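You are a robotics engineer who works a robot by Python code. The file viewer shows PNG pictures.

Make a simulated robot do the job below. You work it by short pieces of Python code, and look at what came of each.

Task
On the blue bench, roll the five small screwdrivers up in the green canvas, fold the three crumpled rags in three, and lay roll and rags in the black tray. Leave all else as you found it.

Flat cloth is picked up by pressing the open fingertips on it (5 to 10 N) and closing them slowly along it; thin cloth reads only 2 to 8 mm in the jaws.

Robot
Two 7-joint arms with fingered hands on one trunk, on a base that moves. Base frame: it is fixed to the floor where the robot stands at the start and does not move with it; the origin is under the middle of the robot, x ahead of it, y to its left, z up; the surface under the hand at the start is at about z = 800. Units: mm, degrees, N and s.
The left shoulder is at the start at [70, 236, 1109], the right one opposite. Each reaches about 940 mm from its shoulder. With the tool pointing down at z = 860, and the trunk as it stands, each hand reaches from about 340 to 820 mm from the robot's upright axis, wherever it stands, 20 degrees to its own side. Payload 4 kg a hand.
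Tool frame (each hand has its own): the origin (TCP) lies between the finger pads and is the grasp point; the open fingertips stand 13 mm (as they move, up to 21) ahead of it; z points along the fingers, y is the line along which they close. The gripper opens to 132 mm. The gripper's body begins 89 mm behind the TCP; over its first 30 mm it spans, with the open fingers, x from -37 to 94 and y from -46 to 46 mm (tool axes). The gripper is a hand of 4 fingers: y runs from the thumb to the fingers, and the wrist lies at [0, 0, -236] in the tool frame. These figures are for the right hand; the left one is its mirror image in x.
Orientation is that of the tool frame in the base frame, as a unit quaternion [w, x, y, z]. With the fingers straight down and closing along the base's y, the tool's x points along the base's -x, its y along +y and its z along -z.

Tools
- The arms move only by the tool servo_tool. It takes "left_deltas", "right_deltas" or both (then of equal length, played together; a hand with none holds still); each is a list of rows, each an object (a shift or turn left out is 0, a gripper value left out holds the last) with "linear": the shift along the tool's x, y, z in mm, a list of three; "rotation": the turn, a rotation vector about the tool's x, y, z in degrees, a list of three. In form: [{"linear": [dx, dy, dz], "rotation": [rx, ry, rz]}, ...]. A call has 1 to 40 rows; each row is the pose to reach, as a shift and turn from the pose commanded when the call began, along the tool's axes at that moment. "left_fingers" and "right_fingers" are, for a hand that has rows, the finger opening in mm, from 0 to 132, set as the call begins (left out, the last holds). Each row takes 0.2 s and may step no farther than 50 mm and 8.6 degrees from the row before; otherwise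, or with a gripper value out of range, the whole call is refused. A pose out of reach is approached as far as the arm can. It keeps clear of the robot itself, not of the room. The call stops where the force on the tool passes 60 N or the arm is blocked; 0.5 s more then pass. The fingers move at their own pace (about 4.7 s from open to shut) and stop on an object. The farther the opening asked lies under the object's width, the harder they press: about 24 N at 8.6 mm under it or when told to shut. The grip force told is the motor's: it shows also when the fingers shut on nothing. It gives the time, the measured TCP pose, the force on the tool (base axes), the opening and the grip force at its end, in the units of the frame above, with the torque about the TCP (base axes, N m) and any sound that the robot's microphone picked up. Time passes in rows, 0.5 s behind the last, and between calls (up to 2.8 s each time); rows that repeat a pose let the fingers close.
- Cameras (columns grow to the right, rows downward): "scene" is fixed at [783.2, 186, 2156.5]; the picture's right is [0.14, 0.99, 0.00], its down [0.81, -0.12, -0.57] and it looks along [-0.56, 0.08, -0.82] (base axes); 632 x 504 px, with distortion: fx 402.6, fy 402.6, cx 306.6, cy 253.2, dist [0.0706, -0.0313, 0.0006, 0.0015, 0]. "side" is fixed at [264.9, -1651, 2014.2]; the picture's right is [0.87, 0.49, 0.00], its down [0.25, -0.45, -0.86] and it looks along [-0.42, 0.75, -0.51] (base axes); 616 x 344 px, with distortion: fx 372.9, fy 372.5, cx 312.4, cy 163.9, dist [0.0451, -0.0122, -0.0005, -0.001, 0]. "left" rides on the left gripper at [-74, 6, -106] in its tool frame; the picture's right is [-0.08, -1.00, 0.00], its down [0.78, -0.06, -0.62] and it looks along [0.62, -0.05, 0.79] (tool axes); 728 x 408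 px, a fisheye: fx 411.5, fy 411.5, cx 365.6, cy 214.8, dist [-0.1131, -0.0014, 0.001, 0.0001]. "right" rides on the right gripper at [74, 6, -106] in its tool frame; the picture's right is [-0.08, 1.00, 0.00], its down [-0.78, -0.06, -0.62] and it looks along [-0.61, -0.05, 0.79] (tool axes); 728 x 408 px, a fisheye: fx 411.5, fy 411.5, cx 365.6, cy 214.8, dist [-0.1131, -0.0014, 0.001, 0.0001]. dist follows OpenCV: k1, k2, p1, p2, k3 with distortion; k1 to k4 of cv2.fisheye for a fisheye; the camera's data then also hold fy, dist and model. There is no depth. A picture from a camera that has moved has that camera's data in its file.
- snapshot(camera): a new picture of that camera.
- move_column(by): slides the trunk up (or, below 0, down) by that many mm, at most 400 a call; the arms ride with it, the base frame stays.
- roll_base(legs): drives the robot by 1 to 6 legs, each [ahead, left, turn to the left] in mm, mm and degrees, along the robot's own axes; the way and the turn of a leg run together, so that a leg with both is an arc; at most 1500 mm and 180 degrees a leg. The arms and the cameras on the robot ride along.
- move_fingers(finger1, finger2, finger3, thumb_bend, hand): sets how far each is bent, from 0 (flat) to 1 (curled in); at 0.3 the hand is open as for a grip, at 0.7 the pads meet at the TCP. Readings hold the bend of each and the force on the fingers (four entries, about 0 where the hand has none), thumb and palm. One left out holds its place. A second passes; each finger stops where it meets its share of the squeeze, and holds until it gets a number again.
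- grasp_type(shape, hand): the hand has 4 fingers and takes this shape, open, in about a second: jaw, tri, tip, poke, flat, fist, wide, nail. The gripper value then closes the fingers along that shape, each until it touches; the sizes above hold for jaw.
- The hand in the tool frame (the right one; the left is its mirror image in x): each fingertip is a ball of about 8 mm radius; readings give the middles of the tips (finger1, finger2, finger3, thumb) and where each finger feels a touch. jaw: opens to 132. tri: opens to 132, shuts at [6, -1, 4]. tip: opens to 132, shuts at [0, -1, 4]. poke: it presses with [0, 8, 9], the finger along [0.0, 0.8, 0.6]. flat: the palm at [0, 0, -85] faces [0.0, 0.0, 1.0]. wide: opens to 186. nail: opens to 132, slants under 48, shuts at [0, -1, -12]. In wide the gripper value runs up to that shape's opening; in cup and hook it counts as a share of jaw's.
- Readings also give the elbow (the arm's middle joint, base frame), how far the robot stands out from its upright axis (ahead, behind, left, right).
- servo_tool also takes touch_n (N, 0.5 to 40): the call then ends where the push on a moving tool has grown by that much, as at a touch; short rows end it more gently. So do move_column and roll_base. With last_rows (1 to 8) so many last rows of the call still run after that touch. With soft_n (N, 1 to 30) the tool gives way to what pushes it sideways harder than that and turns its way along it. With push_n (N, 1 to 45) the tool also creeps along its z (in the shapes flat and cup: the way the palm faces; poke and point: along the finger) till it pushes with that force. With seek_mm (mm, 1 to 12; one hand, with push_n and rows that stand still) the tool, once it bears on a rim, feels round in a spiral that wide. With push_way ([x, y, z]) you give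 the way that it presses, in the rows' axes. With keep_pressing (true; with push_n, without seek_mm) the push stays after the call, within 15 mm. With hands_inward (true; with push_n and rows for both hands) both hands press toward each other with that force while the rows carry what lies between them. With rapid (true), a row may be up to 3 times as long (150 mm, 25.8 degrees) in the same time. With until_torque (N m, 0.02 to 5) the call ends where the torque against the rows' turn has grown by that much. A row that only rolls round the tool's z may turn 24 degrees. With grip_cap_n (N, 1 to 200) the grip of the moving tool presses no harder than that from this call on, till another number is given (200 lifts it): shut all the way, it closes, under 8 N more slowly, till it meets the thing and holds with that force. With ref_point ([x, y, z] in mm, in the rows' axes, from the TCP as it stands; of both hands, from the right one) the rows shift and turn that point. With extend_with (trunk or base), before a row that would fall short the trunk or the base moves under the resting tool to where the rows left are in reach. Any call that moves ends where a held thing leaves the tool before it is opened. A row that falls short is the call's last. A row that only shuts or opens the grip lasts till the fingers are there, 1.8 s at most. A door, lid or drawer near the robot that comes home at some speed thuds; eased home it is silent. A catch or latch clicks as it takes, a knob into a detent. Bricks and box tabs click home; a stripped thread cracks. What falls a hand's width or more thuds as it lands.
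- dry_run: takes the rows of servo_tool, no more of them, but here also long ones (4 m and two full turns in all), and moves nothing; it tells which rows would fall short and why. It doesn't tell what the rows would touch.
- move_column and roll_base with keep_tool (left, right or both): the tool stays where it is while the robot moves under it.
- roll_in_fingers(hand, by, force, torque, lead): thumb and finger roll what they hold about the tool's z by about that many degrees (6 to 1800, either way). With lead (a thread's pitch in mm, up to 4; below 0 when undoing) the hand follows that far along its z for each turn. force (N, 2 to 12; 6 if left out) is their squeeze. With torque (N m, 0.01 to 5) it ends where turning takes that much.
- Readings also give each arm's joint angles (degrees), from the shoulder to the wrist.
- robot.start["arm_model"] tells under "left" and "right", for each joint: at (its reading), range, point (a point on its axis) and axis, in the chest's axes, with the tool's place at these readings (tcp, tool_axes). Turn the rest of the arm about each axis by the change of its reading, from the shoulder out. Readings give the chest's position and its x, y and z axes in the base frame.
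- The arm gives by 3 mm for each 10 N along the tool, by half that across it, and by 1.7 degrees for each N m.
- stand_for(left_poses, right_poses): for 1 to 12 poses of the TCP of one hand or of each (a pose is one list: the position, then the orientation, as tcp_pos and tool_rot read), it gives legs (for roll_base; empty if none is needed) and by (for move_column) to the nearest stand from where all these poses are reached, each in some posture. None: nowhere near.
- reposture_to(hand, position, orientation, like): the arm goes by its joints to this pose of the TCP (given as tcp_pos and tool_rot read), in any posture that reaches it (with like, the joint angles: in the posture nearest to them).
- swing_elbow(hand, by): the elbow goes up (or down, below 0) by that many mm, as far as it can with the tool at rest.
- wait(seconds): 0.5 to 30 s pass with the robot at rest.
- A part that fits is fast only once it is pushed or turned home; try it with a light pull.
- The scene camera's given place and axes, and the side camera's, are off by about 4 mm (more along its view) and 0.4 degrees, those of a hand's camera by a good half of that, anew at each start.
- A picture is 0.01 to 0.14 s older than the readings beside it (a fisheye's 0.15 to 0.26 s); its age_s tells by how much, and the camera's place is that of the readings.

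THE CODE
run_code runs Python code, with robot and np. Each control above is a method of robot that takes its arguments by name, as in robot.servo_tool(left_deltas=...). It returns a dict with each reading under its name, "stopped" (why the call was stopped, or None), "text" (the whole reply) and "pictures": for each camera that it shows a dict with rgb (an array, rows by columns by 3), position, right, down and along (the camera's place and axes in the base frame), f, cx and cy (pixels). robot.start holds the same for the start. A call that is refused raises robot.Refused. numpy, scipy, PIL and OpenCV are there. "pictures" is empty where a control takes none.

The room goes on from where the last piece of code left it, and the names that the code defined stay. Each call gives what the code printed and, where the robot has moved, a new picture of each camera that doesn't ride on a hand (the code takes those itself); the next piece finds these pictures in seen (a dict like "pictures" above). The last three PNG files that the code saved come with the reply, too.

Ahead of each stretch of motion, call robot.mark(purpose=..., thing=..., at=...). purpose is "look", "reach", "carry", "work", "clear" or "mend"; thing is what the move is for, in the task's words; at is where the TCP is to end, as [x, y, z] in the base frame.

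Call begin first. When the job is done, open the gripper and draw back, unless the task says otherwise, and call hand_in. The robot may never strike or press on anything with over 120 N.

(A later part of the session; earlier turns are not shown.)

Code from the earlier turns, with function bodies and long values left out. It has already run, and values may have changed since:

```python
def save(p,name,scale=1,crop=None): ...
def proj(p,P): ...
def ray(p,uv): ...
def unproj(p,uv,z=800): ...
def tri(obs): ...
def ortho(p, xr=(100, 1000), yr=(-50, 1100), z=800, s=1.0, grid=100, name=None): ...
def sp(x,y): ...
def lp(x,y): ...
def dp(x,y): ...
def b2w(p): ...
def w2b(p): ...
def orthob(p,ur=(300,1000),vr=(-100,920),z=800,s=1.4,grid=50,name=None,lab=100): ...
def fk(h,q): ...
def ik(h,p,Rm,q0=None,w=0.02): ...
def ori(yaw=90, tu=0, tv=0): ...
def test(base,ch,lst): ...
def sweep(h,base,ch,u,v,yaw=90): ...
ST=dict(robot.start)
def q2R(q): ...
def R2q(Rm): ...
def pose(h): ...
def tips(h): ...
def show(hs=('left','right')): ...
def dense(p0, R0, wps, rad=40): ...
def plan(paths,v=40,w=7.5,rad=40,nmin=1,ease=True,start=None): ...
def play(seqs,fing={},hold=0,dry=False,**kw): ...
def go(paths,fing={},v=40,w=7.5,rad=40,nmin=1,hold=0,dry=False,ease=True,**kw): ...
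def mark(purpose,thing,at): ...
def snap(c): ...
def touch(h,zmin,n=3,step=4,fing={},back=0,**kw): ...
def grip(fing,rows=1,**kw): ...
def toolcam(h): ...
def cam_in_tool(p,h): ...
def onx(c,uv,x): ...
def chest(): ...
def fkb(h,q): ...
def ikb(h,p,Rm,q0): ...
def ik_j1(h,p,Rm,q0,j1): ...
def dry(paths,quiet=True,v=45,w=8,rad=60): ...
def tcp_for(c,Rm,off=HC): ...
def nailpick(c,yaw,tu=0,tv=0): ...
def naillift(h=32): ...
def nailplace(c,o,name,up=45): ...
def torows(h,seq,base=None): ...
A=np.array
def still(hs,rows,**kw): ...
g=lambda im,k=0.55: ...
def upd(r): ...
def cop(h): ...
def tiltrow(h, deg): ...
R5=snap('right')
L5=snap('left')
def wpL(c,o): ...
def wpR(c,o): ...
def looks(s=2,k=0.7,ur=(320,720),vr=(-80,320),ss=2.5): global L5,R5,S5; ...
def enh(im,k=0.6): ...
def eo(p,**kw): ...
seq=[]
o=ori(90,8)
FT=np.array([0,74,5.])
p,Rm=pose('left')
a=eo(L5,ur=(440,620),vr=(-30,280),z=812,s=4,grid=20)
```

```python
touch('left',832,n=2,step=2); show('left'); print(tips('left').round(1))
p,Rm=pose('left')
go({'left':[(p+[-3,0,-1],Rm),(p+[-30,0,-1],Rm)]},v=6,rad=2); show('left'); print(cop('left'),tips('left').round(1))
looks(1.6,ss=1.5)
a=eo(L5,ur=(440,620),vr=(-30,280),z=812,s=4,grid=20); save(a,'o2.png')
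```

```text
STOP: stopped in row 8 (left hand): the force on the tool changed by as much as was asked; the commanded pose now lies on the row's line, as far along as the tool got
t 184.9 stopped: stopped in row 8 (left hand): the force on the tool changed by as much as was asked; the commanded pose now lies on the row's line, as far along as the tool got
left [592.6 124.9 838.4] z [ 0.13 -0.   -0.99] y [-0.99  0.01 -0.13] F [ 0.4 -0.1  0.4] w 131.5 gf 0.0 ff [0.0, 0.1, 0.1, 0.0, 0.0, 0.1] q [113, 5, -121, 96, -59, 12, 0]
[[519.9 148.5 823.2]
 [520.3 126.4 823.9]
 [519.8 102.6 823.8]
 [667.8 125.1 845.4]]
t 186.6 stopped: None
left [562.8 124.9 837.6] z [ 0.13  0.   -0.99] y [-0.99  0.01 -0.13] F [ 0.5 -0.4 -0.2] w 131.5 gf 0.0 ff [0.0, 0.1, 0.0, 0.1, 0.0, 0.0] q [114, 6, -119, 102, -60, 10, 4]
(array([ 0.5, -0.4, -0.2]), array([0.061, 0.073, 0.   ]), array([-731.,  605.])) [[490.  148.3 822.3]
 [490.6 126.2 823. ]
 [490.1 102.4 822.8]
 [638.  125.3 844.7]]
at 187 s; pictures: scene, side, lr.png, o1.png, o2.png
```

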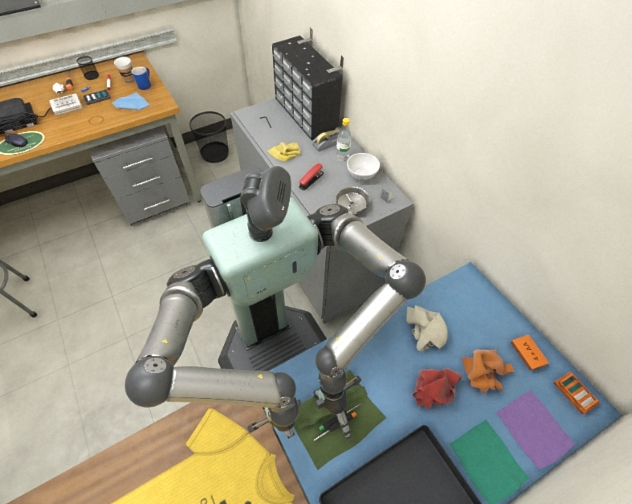

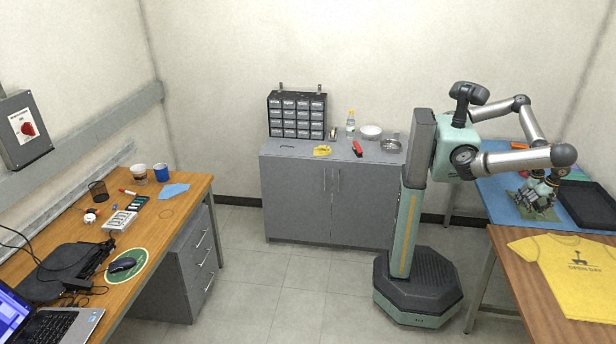

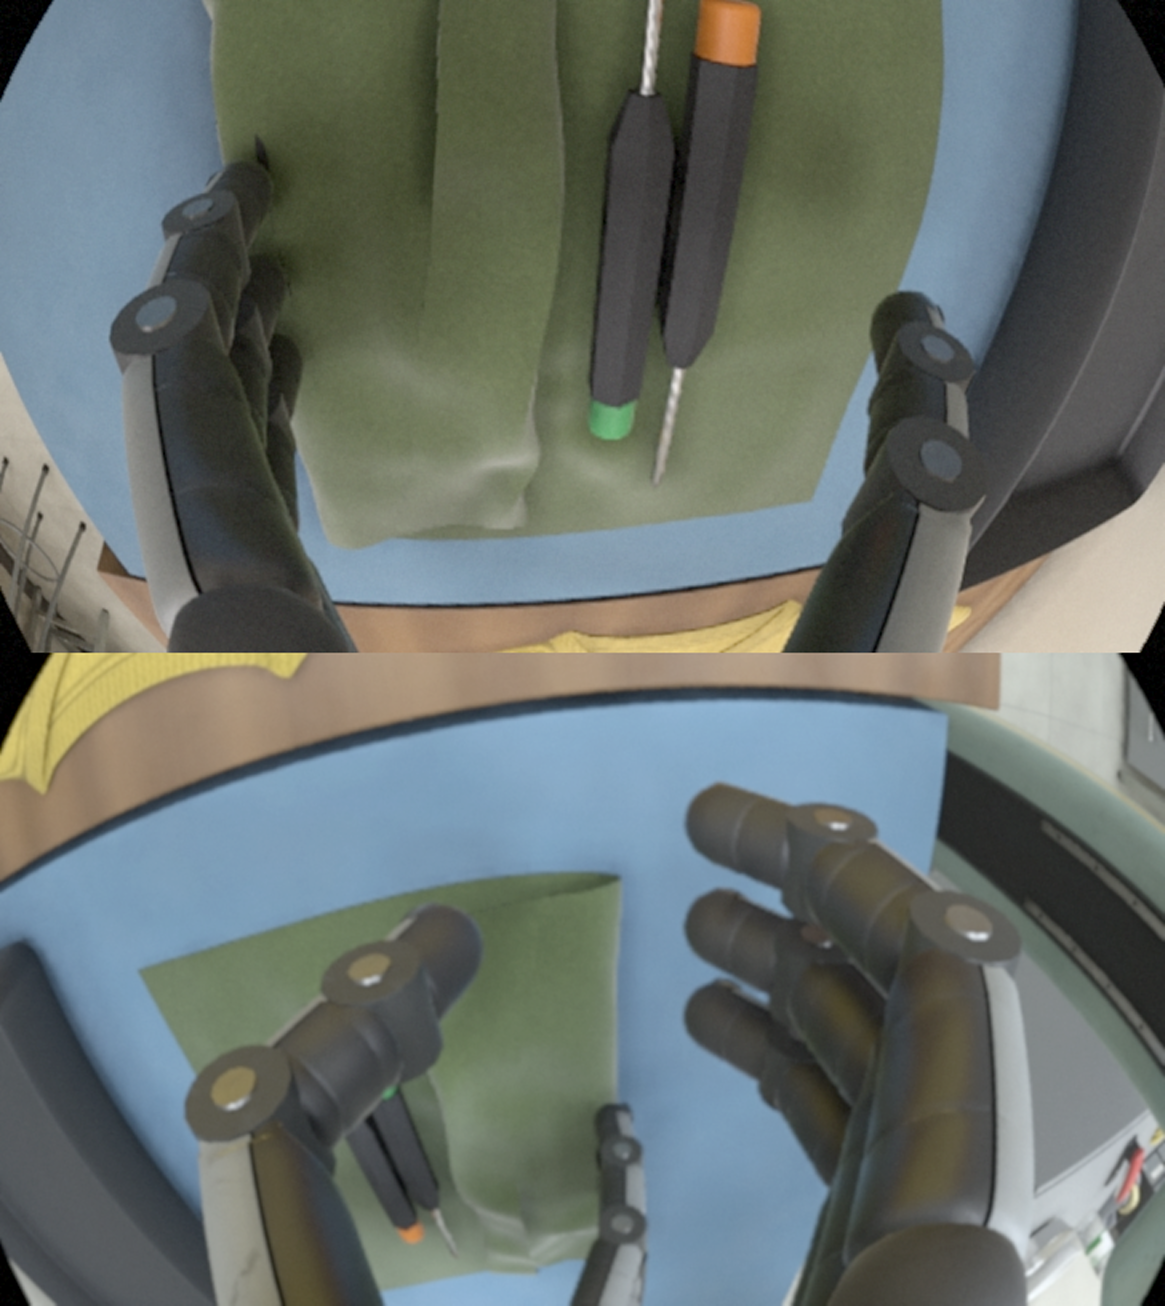

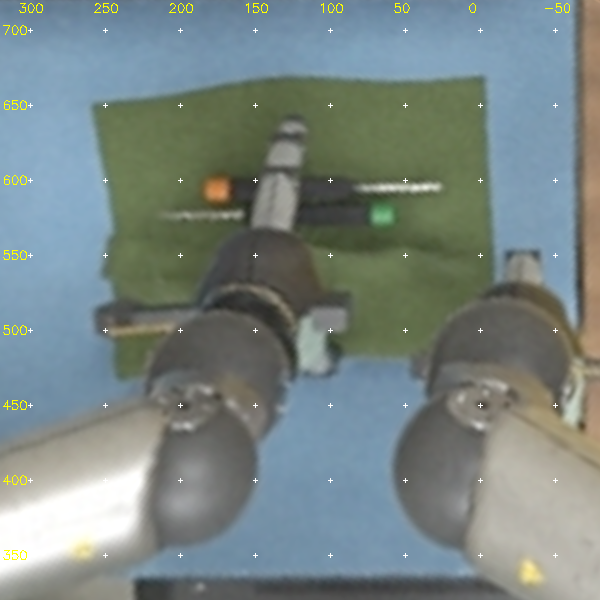

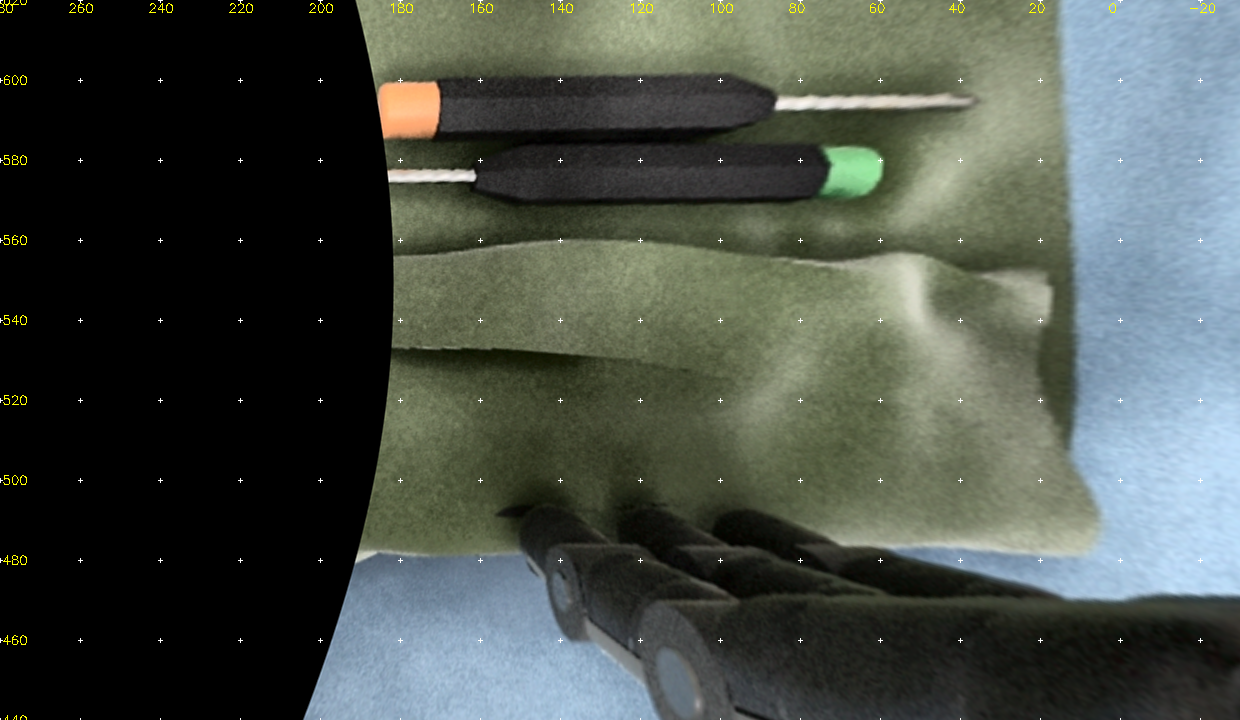

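```python
mark('work','small screwdrivers',(520,124,817))
o=ori(89,0.5); p,Rm=pose('left')
go({'left':[(p+[-2,0,5],Rm),(tcp_for((471,124,826),ori(89,5),FT),ori(89,5)),(tcp_for((471,124,811.5),o,FT),o)]},v=10,rad=6); show('left'); print(tips('left').round(1))
seq=[(tcp_for((471,124,811.5),o,np.array([0,8+w/2,5.])),o) for w in np.linspace(132,80,11)[1:]]
play({'left':seq},fing={'left':80},grip_cap_n=8); show('left'); print(cop('left'),tips('left').round(1))
looks(1.6,ss=1.5)
```

```text
t 188.2 stopped: None
left [545.6 123.2 816.4] z [ 0.01 -0.01 -1.  ] y [-1.    0.01 -0.01] F [ 0.3 -0.3 -0.7] w 131.5 gf 0.0 ff [0.1, 0.0, 0.1, 0.0, 0.1, 0.0] q [110, 6, -119, 99, -60, 15, 2]
[[471.7 147.1 809.6]
 [472.2 125.  810.4]
 [471.5 101.2 810.5]
 [621.1 123.1 814.6]]
t 190.7 stopped: None
left [518.6 122.9 817. ] z [ 0.01  0.01 -1.  ] y [-1.    0.02 -0.01] F [ 0.8 -0.2 -0.2] w 79.0 gf 0.1 ff [0.1, 0.0, 0.0, 0.1, 0.4, 0.1] q [110, 6, -118, 104, -61, 13, 6]
(array([ 0.8, -0.2, -0.2]), array([ 0.016,  0.069, -0.01 ]), array([-689.,  160.])) [[471.1 146.9 811.4]
 [471.5 124.2 811.9]
 [470.2 101.1 811.7]
 [567.4 122.1 813.1]]
at 191 s; pictures: scene, side, lr.png, o1.png
```

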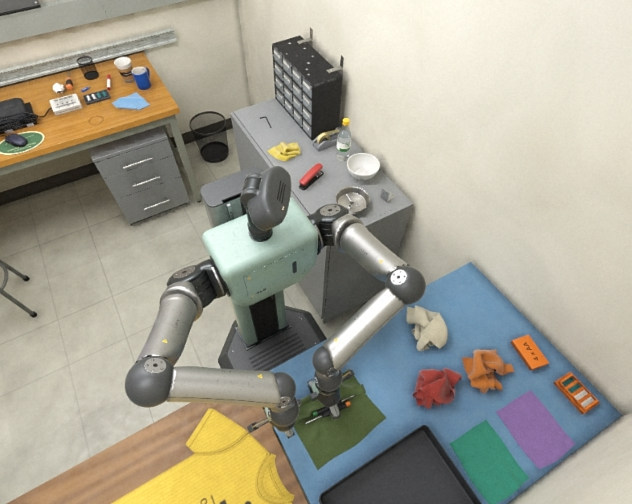

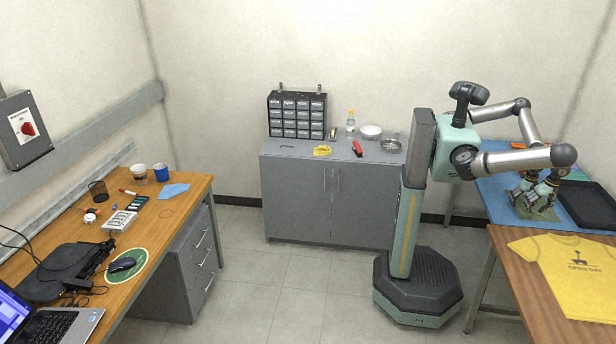

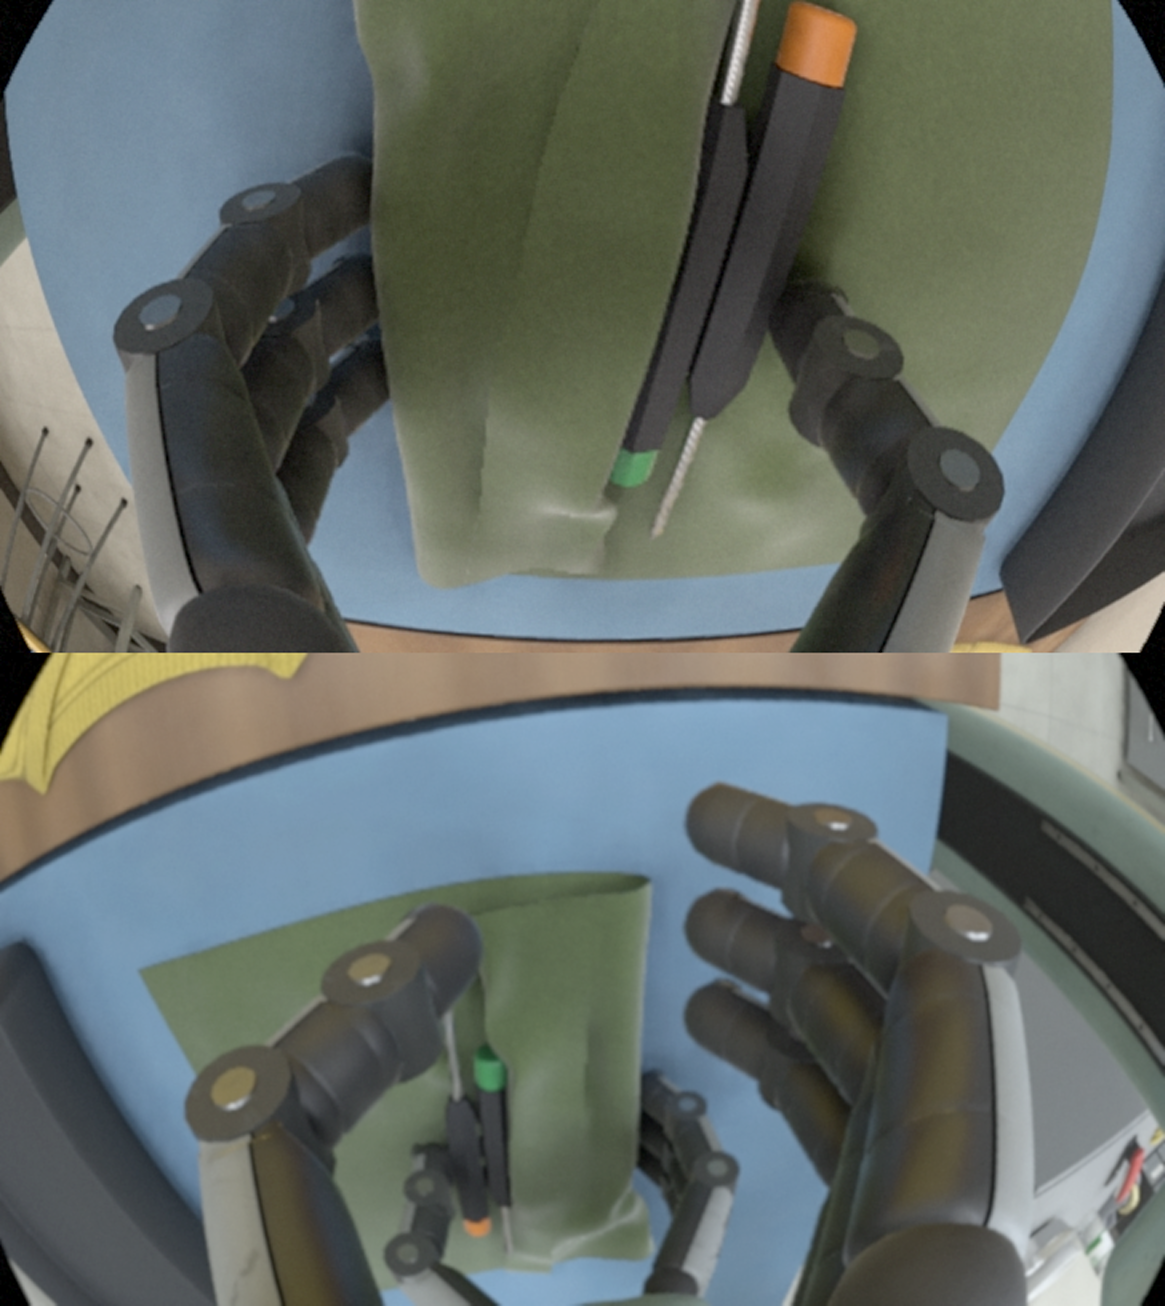

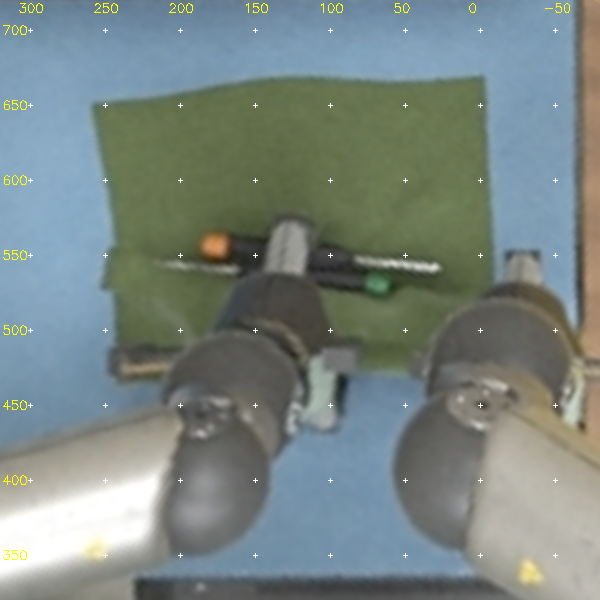

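```python
seq=[(tcp_for((471,124,811),o,np.array([0,8+w/2,5.])),o) for w in np.linspace(80,48,8)[1:]]
play({'left':seq},fing={'left':48},grip_cap_n=9); show('left'); print(cop('left'),tips('left').round(1))
looks(1.6,ss=1.5)
```

```text
t 195.7 stopped: None
left [503.1 123.5 817.1] z [ 0.01 -0.   -1.  ] y [-1.    0.02 -0.01] F [1.3 0.5 1.4] w 65.7 gf 4.8 ff [0.0, 0.0, 0.0, 0.0, 5.4, 0.0] q [111, 6, -118, 107, -60, 12, 8]
(array([1.3, 0.5, 1.4]), array([-0.073,  0.061,  0.01 ]), array([-43., -52.])) [[467.  147.  812.5]
 [465.3 124.4 809.6]
 [464.9 101.1 811.5]
 [549.  122.1 814.4]]
at 196 s; pictures: scene, side, lr.png, o1.png
```

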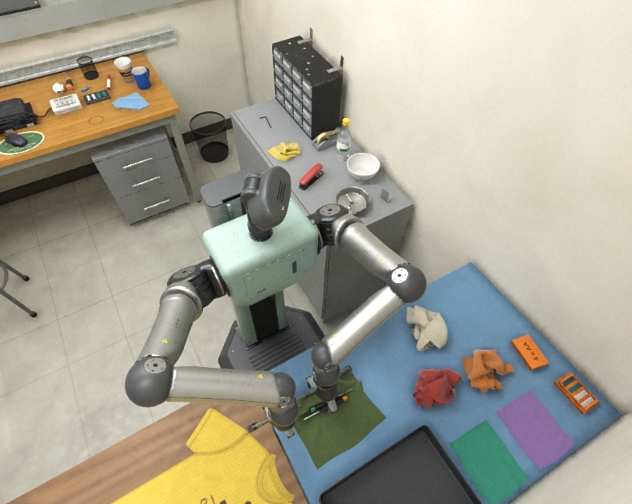

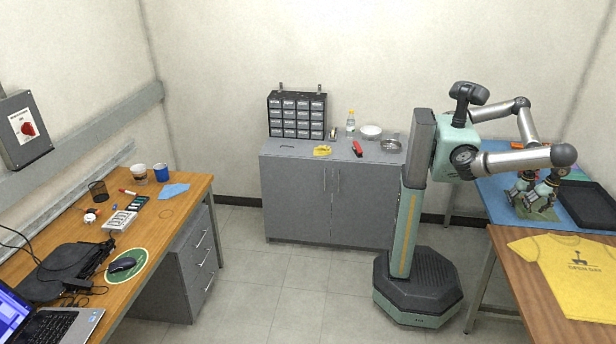

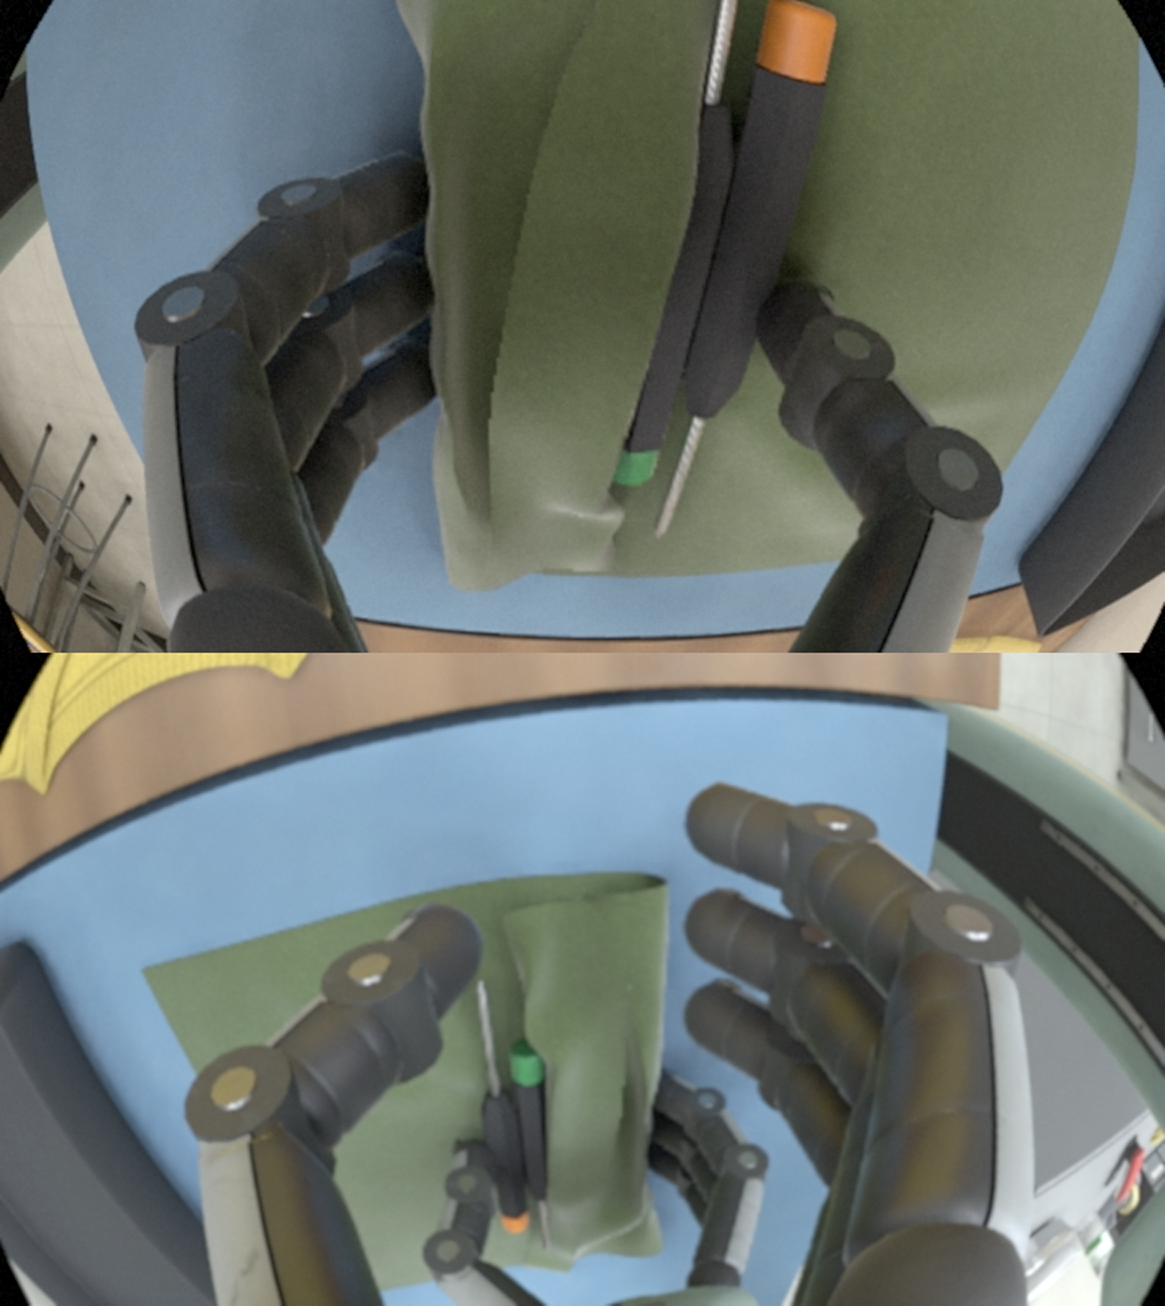

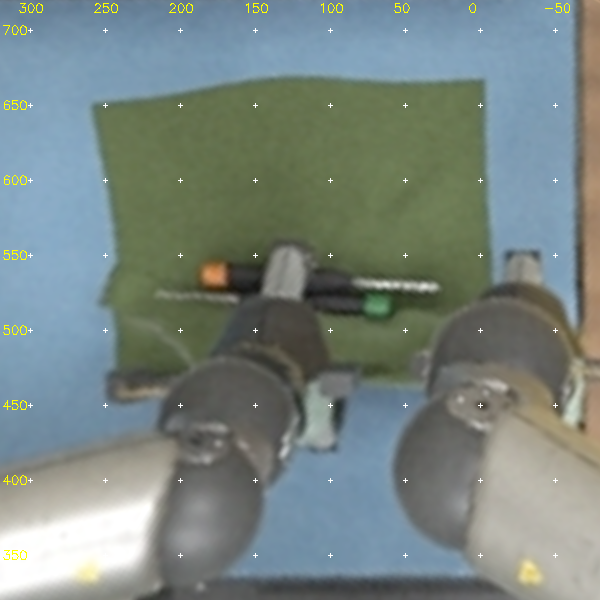

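```python
mark('work','green canvas',(510,124,835))
def pivot_seq(c0,c1,t0,t1,n,yaw=89,off=lambda s:np.array([0,-46,3.])):
    return [(tcp_for(A(c0)+(A(c1)-A(c0))*s,ori(yaw,t0+(t1-t0)*s),off(s)),ori(yaw,t0+(t1-t0)*s)) for s in np.linspace(0,1,n+1)[1:]]
print(ST['left_fingertips'])
seq=pivot_seq((549,122.5,814),(541,122.5,813),0.5,-26,7)
play({'left':seq},dry=True)
play({'left':seq},fing={'left':28},grip_cap_n=6); show('left'); print(cop('left'),tips('left').round(1),ST['left_fingertips'])
looks(1.6,ss=1.5)
```

```text
[[-22.9, 36.6, 4.3], [-0.2, 37.9, 7.2], [23.1, 37.9, 5.4], [0.6, -45.9, 3.0]]
every row is in reach
left fingertips at the last pose, as now bent (base frame): [[381.0, 305.0, 846.0], [388.0, 283.0, 846.0], [396.0, 262.0, 847.0], [460.0, 310.0, 812.0]]
t 198.0 stopped: None
left [501.5 123.  834.7] z [-0.44 -0.   -0.9 ] y [-0.9   0.02  0.44] F [ 0.6 -0.  -0.2] w 45.2 gf 5.1 ff [0.0, 0.1, 0.0, 0.0, 0.3, 0.1] q [107, 1, -122, 83, -66, 46, -11]
(array([ 0.6, -0. , -0.2]), array([-0.017,  0.039,  0.   ]), array([-388., -171.])) [[474.  146.6 842.8]
 [474.7 123.7 843.4]
 [473.8 100.6 842.9]
 [529.  122.  817.4]] [[-23.1, 28.7, 4.7], [-0.3, 27.9, 3.9], [22.8, 28.1, 4.9], [0.4, -32.3, 3.5]]
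at 198 s; pictures: scene, side, lr.png, o1.png
```

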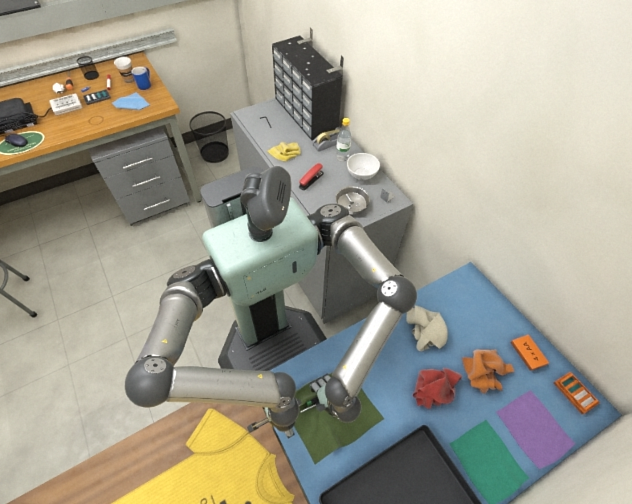

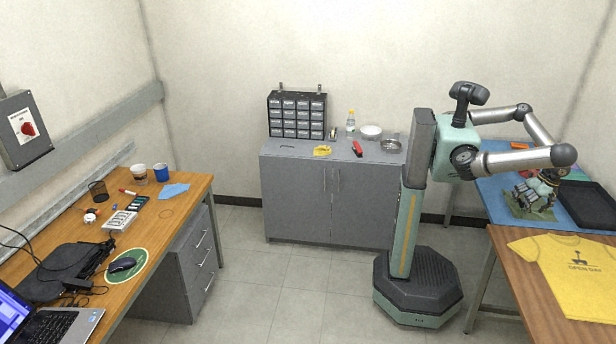

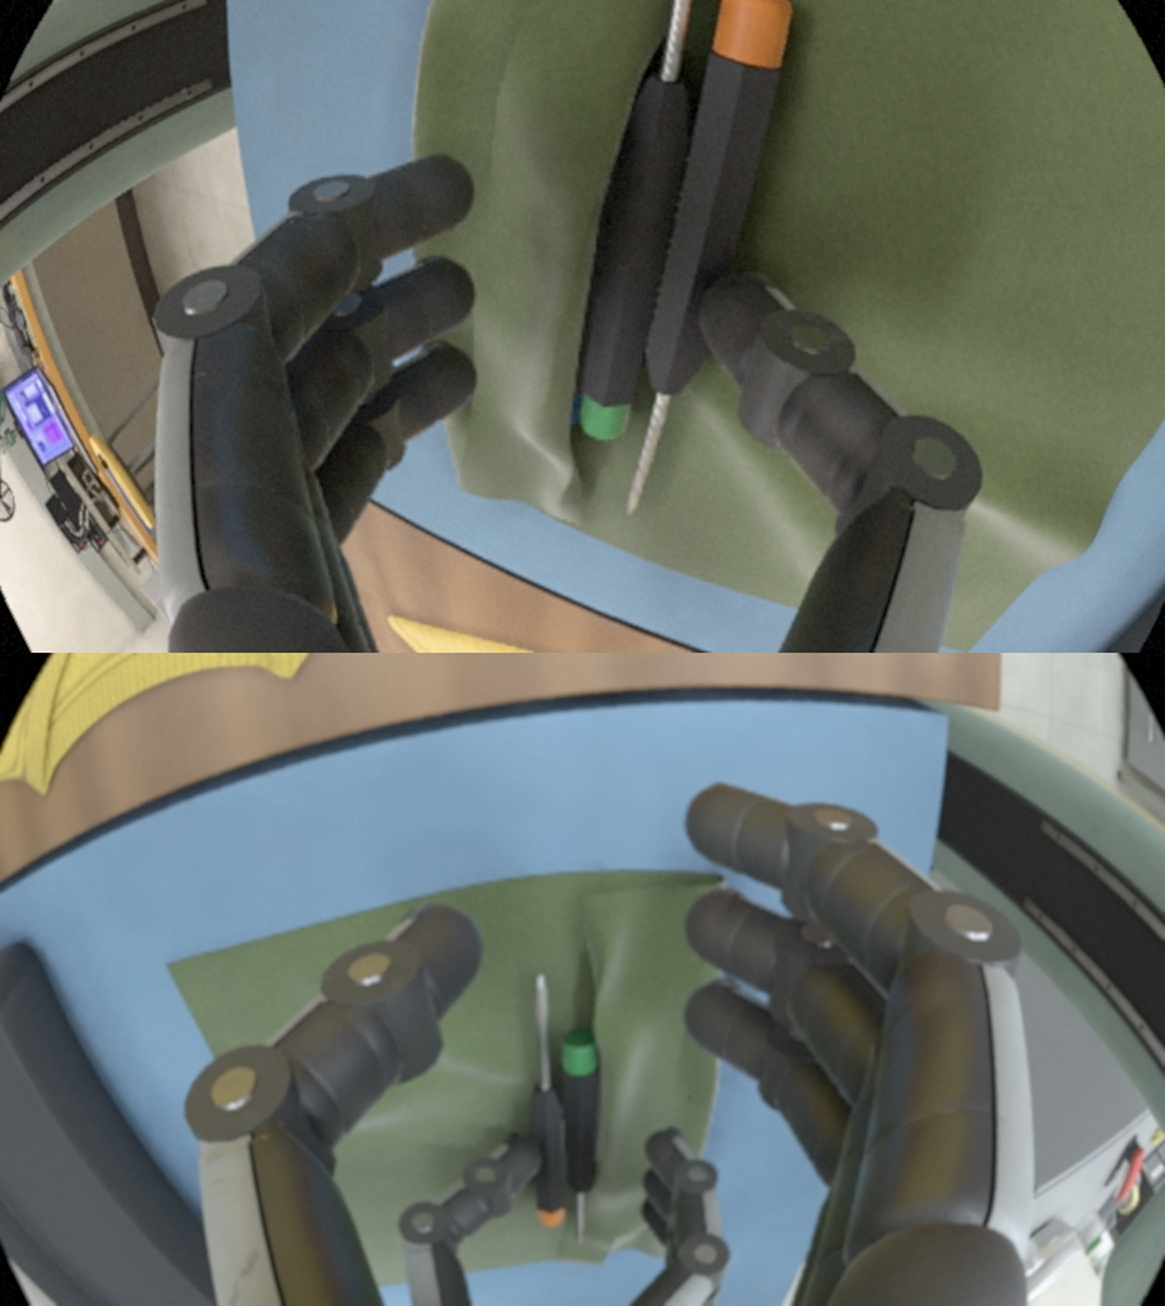

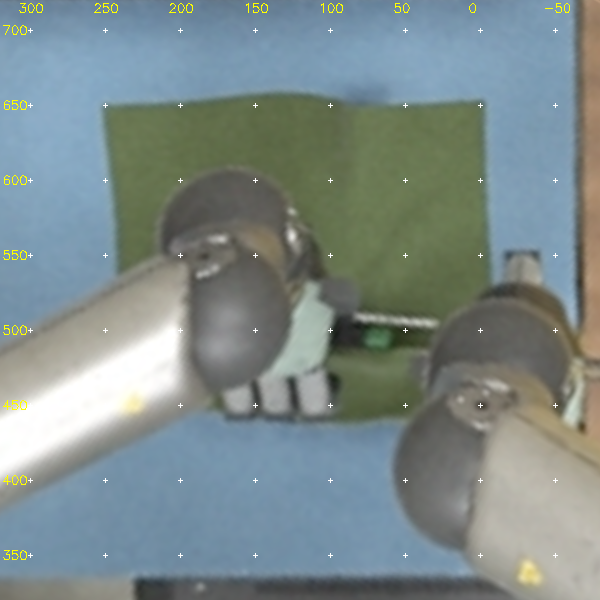

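```python
mark('mend','small screwdrivers (green and orange caps)',(530,124,845))
p,Rm=pose('left'); o=ori(89,14); F6=np.array([0,38,5.])
go({'left':[(p+[8,0,16],ori(89,-18)),(tcp_for((488,124,842),o,F6),o)]},fing={'left':60},v=15,grip_cap_n=200); show('left'); print(tips('left').round(1))
looks(1.6,ss=1.5)
a=eo(L5,ur=(400,580),vr=(-30,280),z=812,s=4,grid=10*2); b=eo(R5,ur=(400,580),vr=(-30,280),z=812,s=4,grid=20); save(np.vstack([a,b]),'o2.png')
```

```text
t 200.3 stopped: None
left [523.2 123.7 856.5] z [ 0.24  0.01 -0.97] y [-0.97  0.02 -0.24] F [ 0.2  0.  -0.4] w 59.7 gf 0.1 ff [0.0, 0.0, 0.0, 0.1, 0.1, 0.0] q [117, 6, -116, 114, -63, 2, 15]
[[487.9 146.4 841.4]
 [488.  125.  841.6]
 [487.4 101.  841.7]
 [562.2 123.5 862.5]]
at 200 s; pictures: scene, side, lr.png, o1.png, o2.png
```

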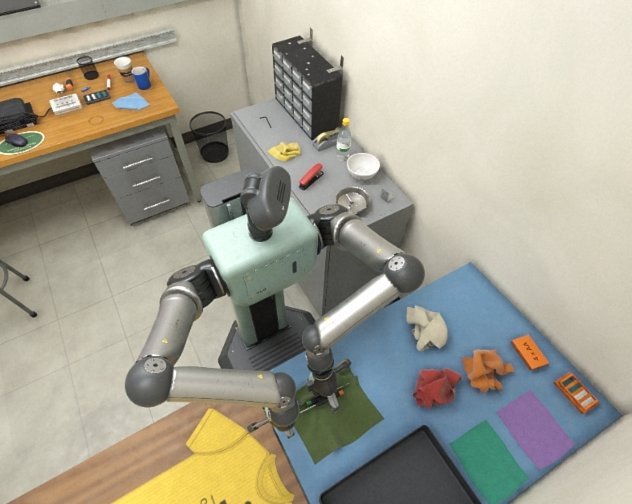

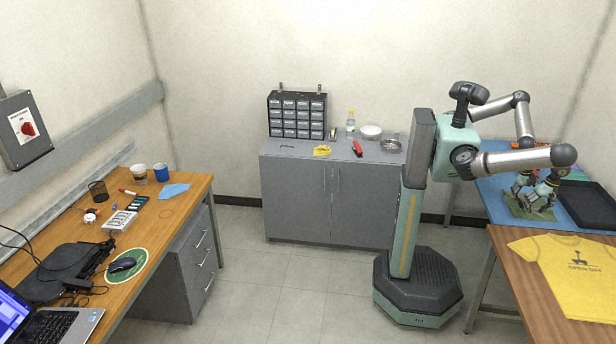

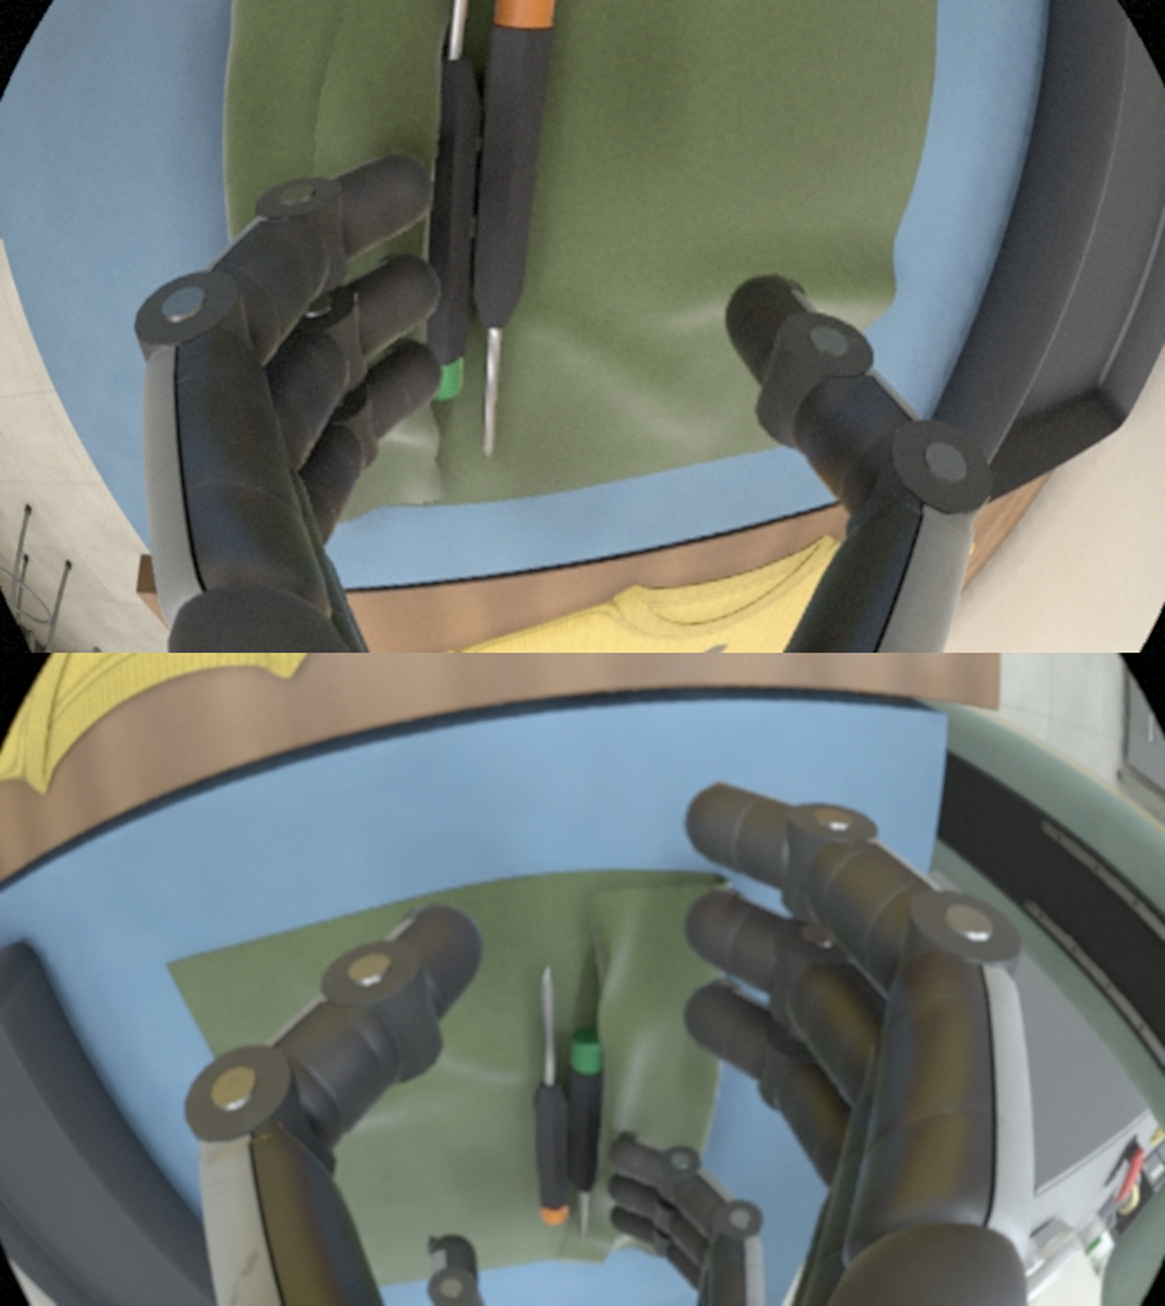

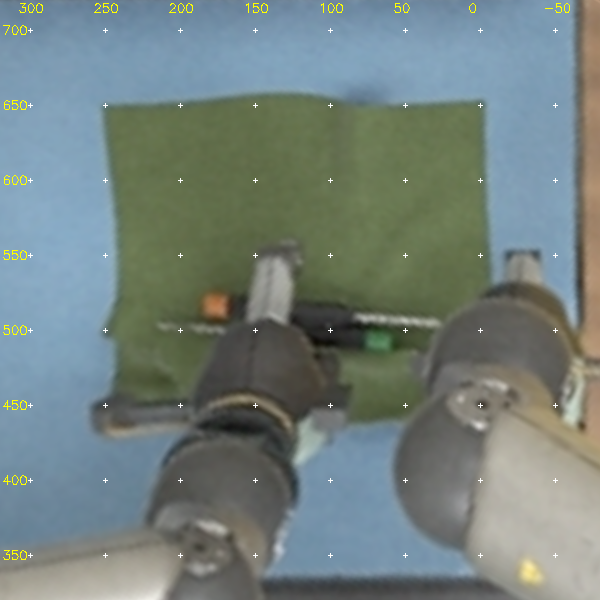

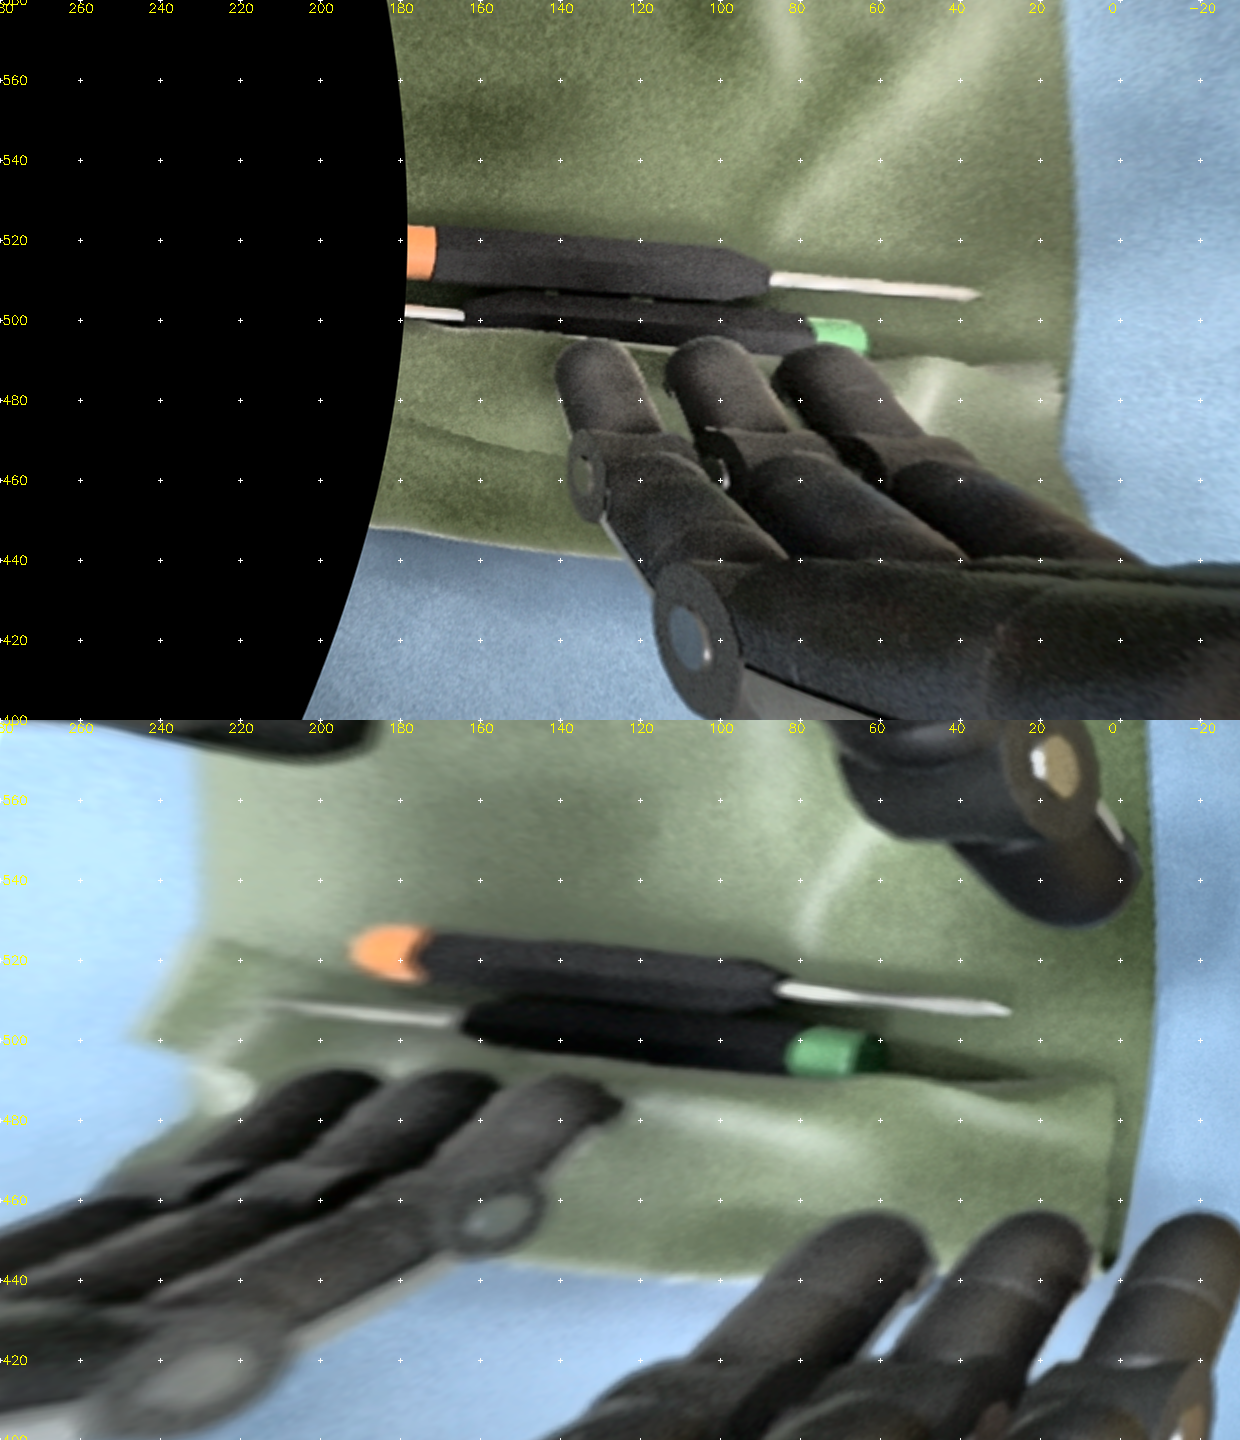

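```python
o=ori(87,14); o2=ori(90,14)
go({'left':[(tcp_for((495,123,826),o,F6),o),(tcp_for((502,123,816),o,F6),o),(tcp_for((512,123,812.5),o,F6),o),(tcp_for((530,123,812),o2,F6),o2)]},v=5,rad=3); show('left'); print(cop('left'),tips('left').round(1))
looks(1.6,ss=1.5)
```

```text
t 203.4 stopped: None
left [565.4 122.2 825.5] z [ 0.24  0.   -0.97] y [-0.97  0.01 -0.24] F [ 0.1 -0.4 -0.5] w 60.8 gf 0.0 ff [0.1, 0.0, 0.0, 0.0, 0.0, 0.1] q [113, 4, -120, 106, -59, 1, 9]
(array([ 0.1, -0.4, -0.5]), array([0.057, 0.01 , 0.02 ]), array([-99., 575.])) [[527.9 145.8 811.3]
 [529.3 122.5 810.8]
 [529.6  99.2 811. ]
 [604.4 122.4 831.4]]
at 204 s; pictures: scene, side, lr.png, o1.png
```

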